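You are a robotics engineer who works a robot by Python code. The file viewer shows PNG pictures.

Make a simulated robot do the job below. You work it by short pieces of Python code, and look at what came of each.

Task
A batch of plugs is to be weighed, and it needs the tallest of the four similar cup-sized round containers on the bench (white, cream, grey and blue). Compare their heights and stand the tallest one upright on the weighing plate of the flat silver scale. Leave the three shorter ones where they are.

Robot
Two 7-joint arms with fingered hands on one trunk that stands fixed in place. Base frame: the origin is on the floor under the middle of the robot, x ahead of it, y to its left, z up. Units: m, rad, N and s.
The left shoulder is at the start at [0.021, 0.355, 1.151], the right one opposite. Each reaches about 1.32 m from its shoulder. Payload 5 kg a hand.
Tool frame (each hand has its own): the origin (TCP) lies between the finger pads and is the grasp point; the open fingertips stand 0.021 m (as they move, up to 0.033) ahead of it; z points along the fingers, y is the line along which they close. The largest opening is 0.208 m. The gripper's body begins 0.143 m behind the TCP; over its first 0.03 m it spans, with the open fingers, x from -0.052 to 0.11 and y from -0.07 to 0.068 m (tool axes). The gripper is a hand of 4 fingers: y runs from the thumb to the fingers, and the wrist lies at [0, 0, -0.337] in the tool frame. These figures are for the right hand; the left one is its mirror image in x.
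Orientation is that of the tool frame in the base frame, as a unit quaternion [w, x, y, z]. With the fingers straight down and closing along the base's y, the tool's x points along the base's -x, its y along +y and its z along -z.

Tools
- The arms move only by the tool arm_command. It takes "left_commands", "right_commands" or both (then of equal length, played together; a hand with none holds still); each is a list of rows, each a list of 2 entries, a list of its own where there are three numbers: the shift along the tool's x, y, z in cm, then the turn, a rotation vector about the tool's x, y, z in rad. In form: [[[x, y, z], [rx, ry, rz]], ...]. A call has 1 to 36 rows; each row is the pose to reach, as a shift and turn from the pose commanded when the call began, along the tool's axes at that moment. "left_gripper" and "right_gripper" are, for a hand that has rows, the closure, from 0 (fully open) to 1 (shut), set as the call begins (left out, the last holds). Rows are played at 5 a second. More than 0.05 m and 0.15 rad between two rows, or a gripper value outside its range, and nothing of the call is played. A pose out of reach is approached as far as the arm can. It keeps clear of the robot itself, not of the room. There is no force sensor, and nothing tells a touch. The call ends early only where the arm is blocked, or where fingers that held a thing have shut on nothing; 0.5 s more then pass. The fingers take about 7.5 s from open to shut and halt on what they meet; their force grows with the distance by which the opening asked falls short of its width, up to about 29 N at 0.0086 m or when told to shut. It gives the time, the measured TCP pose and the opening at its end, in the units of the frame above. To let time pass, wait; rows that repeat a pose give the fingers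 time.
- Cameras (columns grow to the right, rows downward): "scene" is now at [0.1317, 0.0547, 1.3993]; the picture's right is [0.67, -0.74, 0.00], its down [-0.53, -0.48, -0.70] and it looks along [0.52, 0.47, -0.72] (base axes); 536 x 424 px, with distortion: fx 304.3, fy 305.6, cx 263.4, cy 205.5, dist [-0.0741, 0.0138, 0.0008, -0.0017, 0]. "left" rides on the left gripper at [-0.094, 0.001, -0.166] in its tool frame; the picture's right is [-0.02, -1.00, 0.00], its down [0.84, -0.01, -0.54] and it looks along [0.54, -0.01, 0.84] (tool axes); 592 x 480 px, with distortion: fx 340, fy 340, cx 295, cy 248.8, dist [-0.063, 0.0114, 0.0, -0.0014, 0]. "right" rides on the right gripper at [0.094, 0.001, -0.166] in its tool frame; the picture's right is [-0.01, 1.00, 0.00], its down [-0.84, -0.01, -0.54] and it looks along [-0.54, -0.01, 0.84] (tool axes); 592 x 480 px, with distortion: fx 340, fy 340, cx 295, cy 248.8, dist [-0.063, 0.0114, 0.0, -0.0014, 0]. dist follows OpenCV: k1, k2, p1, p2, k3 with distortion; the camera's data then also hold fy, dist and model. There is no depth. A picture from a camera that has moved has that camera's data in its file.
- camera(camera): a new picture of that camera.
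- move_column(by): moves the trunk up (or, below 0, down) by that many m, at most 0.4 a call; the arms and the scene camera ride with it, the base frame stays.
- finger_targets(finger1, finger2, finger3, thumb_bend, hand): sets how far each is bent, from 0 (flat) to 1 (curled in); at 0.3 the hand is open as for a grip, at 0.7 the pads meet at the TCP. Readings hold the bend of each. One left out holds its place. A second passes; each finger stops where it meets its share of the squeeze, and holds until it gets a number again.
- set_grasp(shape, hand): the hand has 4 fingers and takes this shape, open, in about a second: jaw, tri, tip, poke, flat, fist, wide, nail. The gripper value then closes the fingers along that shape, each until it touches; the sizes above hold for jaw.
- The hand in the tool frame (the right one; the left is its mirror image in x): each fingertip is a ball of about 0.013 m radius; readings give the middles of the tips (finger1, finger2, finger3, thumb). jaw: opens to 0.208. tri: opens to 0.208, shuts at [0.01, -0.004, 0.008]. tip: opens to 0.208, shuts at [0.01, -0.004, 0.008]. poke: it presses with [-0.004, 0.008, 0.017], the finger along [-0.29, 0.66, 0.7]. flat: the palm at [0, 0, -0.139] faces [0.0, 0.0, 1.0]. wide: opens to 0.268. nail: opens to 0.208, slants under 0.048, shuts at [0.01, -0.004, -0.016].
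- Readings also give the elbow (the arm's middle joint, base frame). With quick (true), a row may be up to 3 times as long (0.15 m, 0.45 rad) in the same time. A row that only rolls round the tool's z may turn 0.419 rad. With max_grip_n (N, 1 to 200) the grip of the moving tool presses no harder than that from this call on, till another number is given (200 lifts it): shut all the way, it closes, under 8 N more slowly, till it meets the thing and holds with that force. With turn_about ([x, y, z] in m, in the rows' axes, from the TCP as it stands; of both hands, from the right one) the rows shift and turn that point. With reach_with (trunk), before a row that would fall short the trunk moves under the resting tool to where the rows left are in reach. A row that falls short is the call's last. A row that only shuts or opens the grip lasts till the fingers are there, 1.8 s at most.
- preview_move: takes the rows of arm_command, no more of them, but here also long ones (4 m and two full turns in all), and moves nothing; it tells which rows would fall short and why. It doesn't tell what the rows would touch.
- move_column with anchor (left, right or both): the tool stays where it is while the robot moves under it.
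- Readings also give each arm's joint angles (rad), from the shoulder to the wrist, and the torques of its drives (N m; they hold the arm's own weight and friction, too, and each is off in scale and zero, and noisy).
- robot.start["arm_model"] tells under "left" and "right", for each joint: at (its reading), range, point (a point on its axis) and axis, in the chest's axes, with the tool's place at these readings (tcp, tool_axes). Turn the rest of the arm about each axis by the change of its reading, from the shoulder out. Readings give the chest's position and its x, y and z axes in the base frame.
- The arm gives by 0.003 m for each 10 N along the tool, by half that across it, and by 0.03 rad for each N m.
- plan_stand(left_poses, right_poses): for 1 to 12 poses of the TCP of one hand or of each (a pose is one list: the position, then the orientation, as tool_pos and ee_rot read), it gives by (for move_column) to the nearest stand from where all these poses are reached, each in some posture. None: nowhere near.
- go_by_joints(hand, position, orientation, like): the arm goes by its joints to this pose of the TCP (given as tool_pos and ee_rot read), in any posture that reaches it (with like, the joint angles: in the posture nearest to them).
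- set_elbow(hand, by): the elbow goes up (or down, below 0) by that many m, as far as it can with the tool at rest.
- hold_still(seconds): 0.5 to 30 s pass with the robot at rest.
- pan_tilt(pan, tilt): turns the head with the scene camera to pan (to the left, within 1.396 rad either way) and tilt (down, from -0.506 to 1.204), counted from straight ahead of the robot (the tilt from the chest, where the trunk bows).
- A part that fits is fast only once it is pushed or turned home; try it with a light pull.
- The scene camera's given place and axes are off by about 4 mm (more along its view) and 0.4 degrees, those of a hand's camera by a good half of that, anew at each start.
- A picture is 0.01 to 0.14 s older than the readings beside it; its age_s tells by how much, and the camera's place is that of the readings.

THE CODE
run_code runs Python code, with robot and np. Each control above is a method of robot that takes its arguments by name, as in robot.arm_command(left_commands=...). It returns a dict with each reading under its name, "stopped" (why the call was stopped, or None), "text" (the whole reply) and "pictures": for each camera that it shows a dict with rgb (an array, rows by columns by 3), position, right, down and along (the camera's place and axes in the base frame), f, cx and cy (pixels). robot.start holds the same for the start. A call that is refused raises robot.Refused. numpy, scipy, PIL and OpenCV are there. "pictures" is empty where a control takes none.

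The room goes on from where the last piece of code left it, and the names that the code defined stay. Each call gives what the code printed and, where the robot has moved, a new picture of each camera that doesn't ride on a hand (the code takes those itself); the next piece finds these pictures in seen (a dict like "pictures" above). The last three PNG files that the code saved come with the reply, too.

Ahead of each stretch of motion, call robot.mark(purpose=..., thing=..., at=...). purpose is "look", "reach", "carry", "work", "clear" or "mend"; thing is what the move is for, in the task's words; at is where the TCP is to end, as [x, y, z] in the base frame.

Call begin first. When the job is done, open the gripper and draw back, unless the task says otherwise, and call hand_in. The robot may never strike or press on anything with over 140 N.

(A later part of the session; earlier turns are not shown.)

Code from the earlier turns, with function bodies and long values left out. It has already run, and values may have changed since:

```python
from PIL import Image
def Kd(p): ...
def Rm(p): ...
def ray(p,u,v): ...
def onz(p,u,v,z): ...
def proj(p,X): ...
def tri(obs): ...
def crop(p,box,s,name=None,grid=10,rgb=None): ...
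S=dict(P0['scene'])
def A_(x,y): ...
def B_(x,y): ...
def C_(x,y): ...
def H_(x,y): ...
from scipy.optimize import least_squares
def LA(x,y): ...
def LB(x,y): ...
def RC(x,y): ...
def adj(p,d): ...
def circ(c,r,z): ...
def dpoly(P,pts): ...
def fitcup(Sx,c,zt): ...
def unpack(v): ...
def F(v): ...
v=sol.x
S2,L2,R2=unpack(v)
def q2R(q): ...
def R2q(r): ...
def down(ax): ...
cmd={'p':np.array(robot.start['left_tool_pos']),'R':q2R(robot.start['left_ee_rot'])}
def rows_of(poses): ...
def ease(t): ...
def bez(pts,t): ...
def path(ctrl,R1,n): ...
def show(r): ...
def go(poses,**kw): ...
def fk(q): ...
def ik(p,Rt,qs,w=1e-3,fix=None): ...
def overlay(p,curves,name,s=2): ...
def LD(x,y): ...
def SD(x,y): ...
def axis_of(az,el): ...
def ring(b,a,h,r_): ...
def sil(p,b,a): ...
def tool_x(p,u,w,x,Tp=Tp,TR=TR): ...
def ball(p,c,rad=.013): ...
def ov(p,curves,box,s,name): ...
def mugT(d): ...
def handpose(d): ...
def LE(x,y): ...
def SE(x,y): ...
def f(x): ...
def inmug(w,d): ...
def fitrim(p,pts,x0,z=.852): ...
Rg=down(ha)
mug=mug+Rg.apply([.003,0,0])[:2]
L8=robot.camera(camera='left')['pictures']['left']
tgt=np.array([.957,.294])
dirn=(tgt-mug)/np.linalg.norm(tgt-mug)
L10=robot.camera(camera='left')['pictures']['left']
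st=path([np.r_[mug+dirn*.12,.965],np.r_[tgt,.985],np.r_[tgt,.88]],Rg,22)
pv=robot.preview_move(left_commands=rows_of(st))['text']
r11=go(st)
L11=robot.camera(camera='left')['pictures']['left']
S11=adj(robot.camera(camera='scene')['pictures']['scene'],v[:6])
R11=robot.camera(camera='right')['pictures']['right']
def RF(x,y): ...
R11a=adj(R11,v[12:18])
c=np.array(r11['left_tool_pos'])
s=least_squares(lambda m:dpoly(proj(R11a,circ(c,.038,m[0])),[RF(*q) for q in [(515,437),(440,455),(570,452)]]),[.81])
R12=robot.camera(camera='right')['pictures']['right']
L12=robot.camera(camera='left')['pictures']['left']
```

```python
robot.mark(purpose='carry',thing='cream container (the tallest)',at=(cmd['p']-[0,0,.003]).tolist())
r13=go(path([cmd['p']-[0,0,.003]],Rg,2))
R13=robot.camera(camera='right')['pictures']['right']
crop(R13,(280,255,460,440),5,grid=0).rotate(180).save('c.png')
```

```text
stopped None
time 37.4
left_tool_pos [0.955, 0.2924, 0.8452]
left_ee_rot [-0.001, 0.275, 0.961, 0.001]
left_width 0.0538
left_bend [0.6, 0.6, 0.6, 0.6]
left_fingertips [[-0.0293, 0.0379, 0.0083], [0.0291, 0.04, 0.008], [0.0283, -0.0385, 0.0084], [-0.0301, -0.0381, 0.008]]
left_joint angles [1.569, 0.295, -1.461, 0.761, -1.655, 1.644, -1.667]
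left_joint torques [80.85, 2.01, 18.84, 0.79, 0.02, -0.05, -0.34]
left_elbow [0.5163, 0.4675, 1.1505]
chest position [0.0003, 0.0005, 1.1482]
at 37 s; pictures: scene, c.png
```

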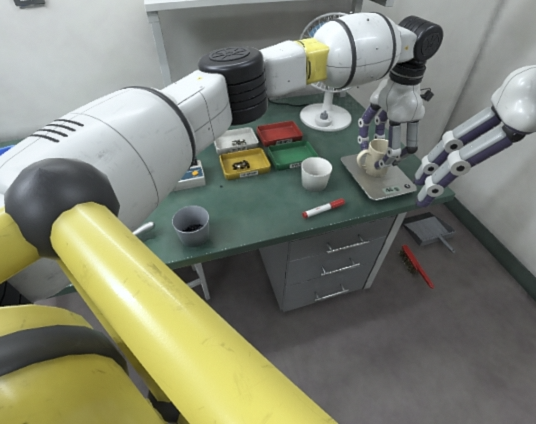

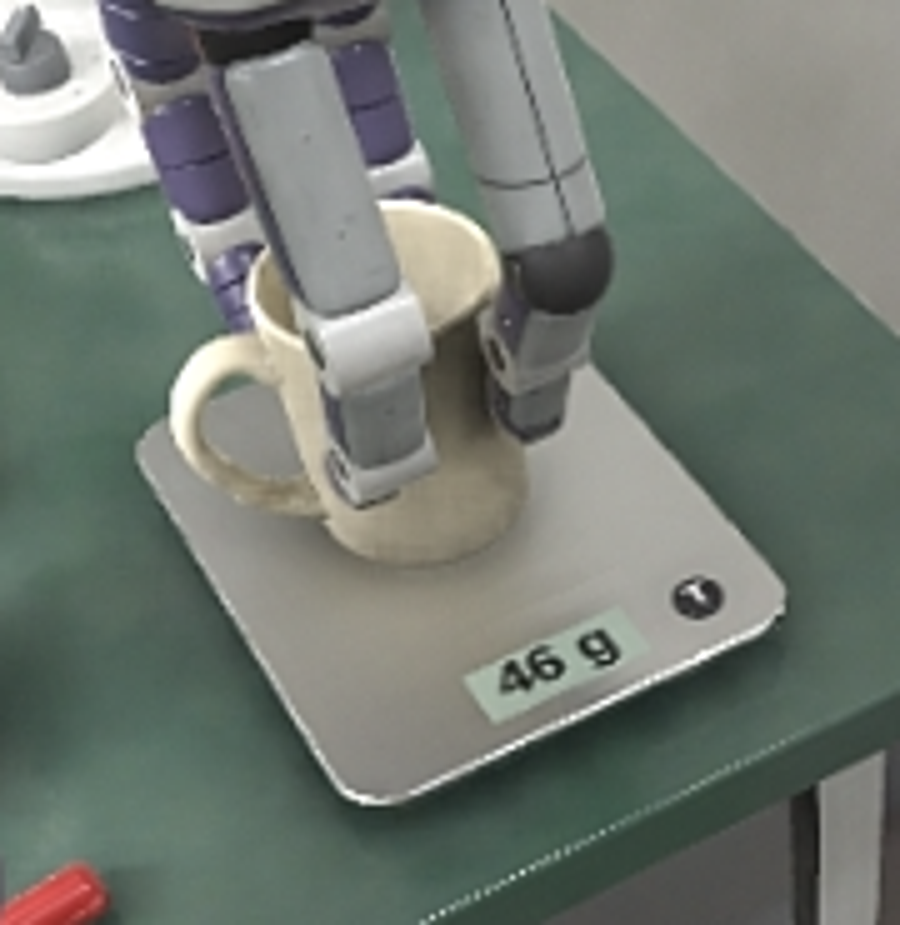

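```python
endp=cmd['p']+[-.06,.04,.17]
robot.mark(purpose='clear',thing='cream container (the tallest)',at=endp.tolist())
r14=go([(cmd['p'],Rg)],left_gripper=0.45)
R14=robot.camera(camera='right')['pictures']['right'];L14=robot.camera(camera='left')['pictures']['left']
crop(R14,(280,255,460,440),4,grid=0).rotate(180).save('c.png')
overlay(L14,[],'b.png',s=1)
```

```text
stopped None
time 38.6
left_tool_pos [0.955, 0.2923, 0.8451]
left_ee_rot [-0.001, 0.275, 0.961, 0.001]
left_width 0.1136
left_bend [0.48, 0.48, 0.48, 0.48]
left_fingertips [[-0.0297, 0.0702, 0.0078], [0.0285, 0.0706, 0.0079], [0.0294, -0.0705, 0.0079], [-0.0302, -0.0708, 0.0082]]
left_joint angles [1.569, 0.293, -1.461, 0.759, -1.655, 1.644, -1.669]
left_joint torques [77.7, 2.09, 16.78, 1.69, -0.15, 0.22, -0.5]
left_elbow [0.5193, 0.4653, 1.1514]
chest position [0.0002, 0.0005, 1.1482]
at 39 s; pictures: scene, c.png, b.png
```

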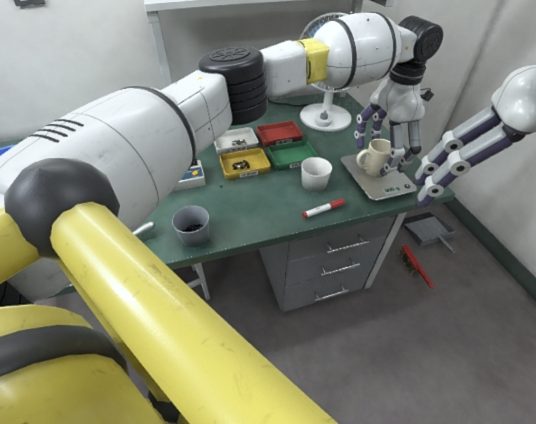

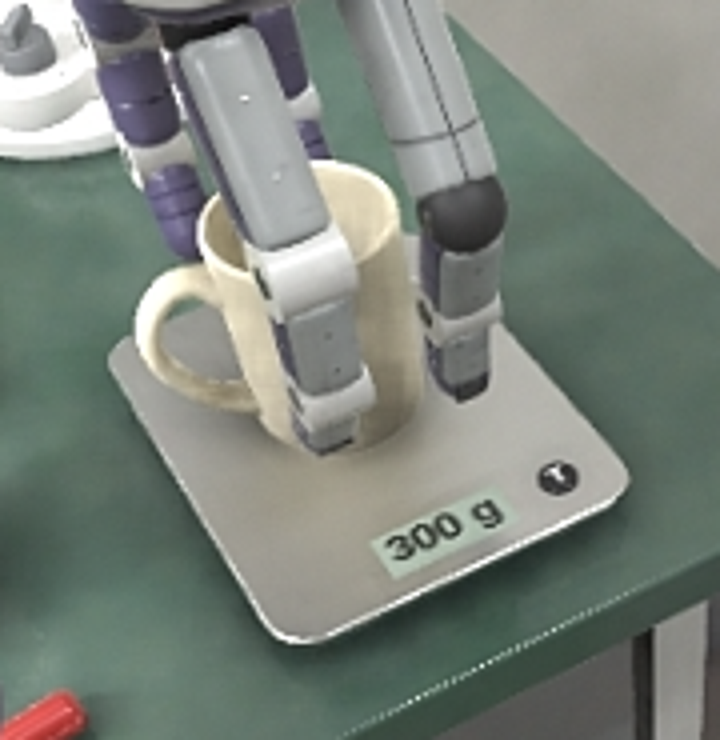

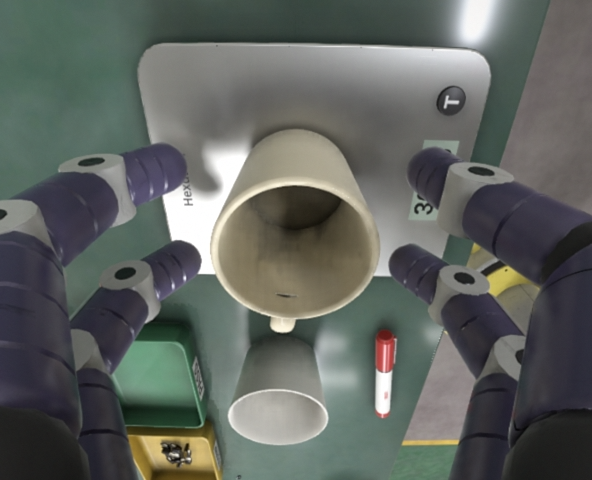

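```python
st=path([cmd['p']+[0,0,.09],cmd['p']+[0,0,.15],endp],Rg,14)
pv=robot.preview_move(left_commands=rows_of(st))['text'];print(pv)
assert 'every row is in reach' in pv
r15=go(st,left_gripper=0.0)
R15=robot.camera(camera='right')['pictures']['right'];L15=robot.camera(camera='left')['pictures']['left'];S15=robot.camera(camera='scene')['pictures']['scene']
crop(R15,(280,255,460,440),4,grid=0).rotate(180).save('c.png')
overlay(L15,[],'b.png')
box=(120,90,440,260)
Image.fromarray(np.vstack([np.array(crop(S,box,3,grid=0)),np.array(crop(S15,box,3,grid=0))])).save('a.png')
```

```text
every row is in reach
left fingertips at the last pose, as now bent (base frame): [[0.957, 0.376, 1.006], [0.908, 0.407, 1.006], [0.834, 0.288, 1.006], [0.884, 0.257, 1.006]]
stopped None
time 41.9
left_tool_pos [0.895, 0.3323, 1.0153]
left_ee_rot [0.0, 0.275, 0.961, 0.001]
left_width 0.2075
left_bend [0.3, 0.3, 0.3, 0.3]
left_fingertips [[-0.0286, 0.1156, 0.0083], [0.0294, 0.117, 0.0094], [0.0289, -0.1165, 0.0084], [-0.0296, -0.1151, 0.0085]]
left_joint angles [1.73, 0.442, -1.41, 0.986, -1.58, 1.838, -1.574]
left_joint torques [73.25, 1.72, 20.07, 0.34, 0.23, 0.05, -0.24]
left_elbow [0.4899, 0.5422, 1.2269]
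chest position [0.0003, 0.0005, 1.1482]
at 42 s; pictures: scene, c.png, b.png, a.png
```

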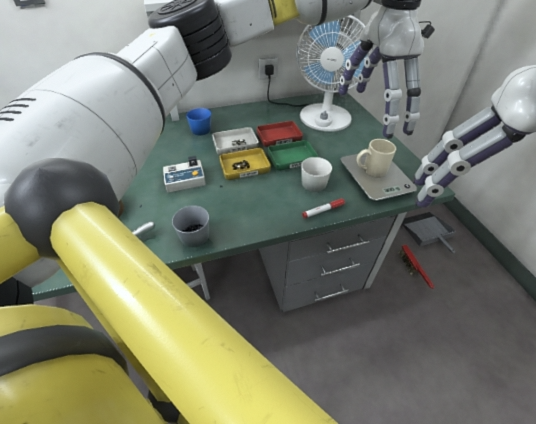

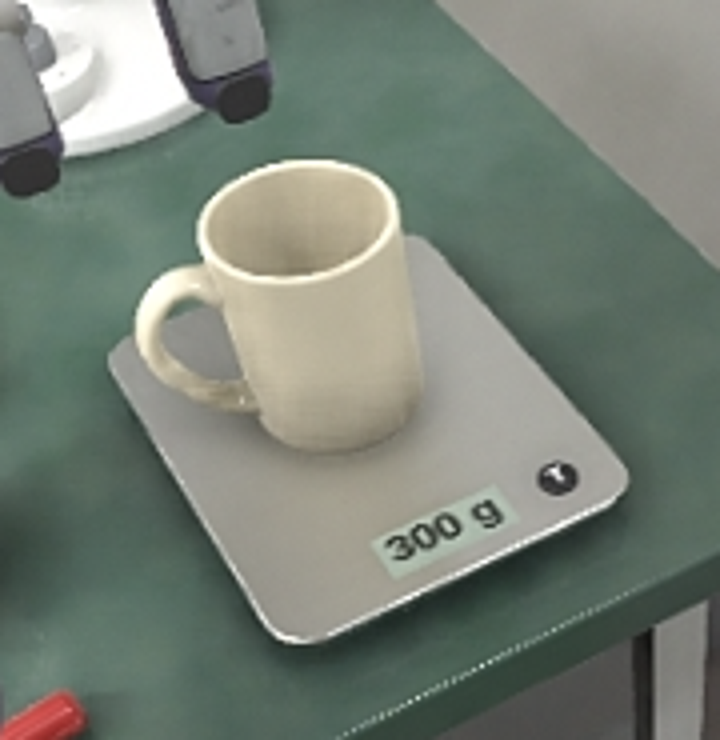

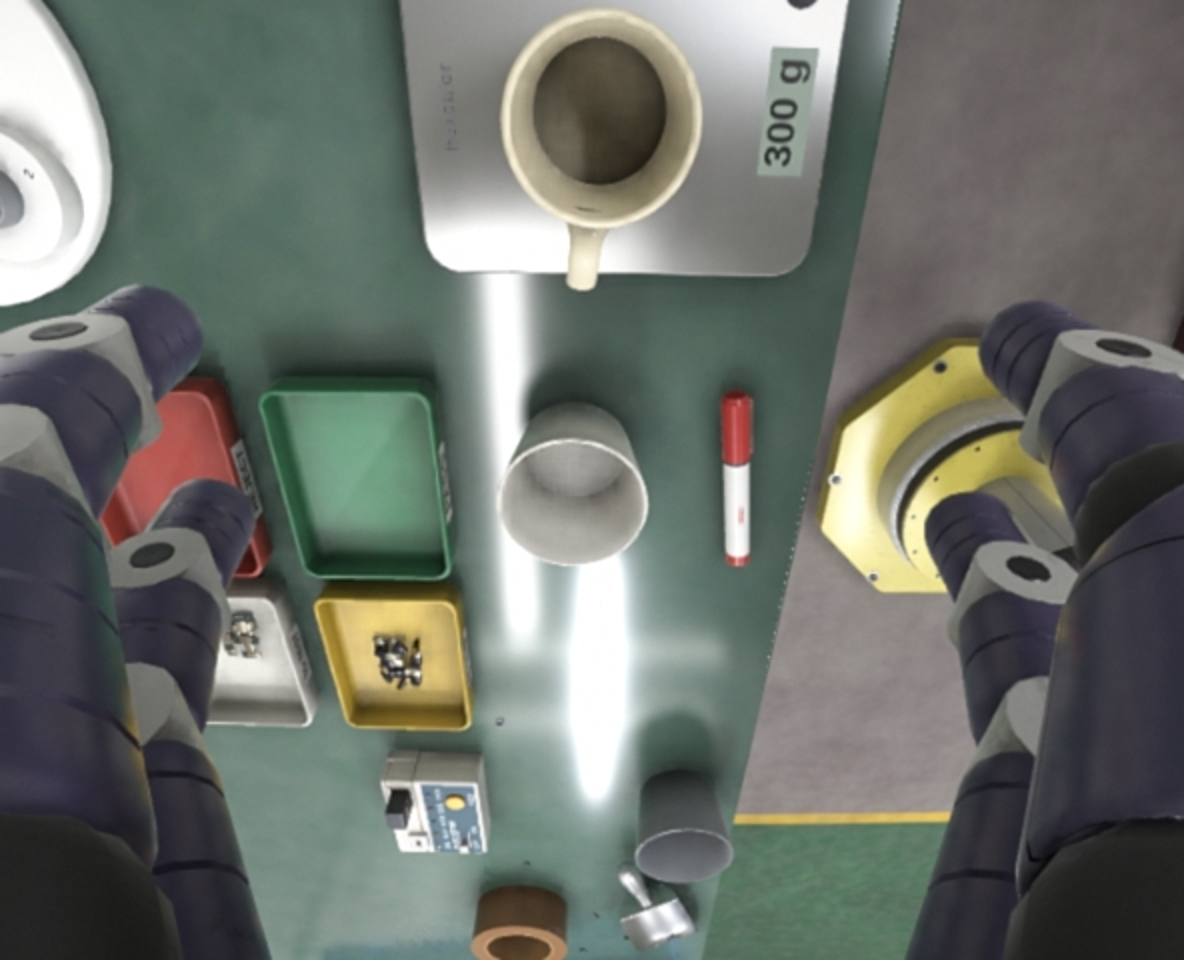

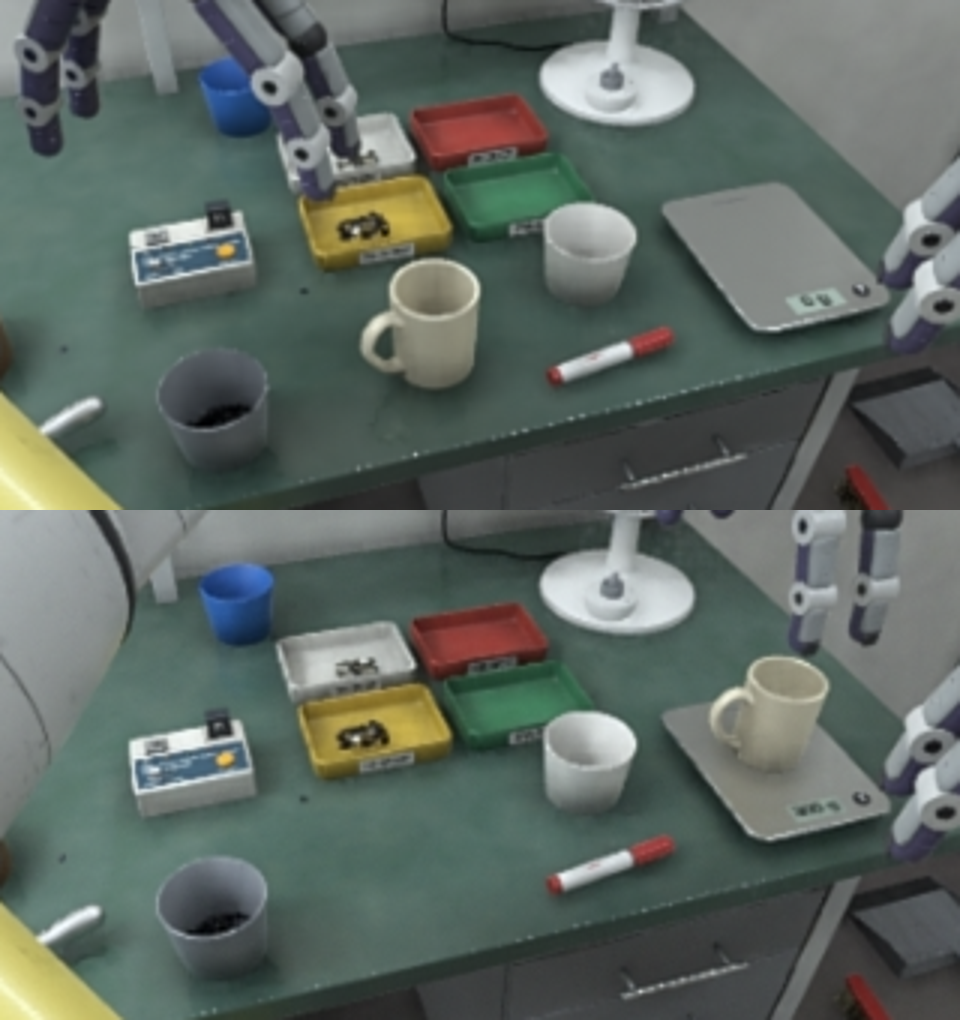

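Request:
hand_in()

```text
Handed in.
```

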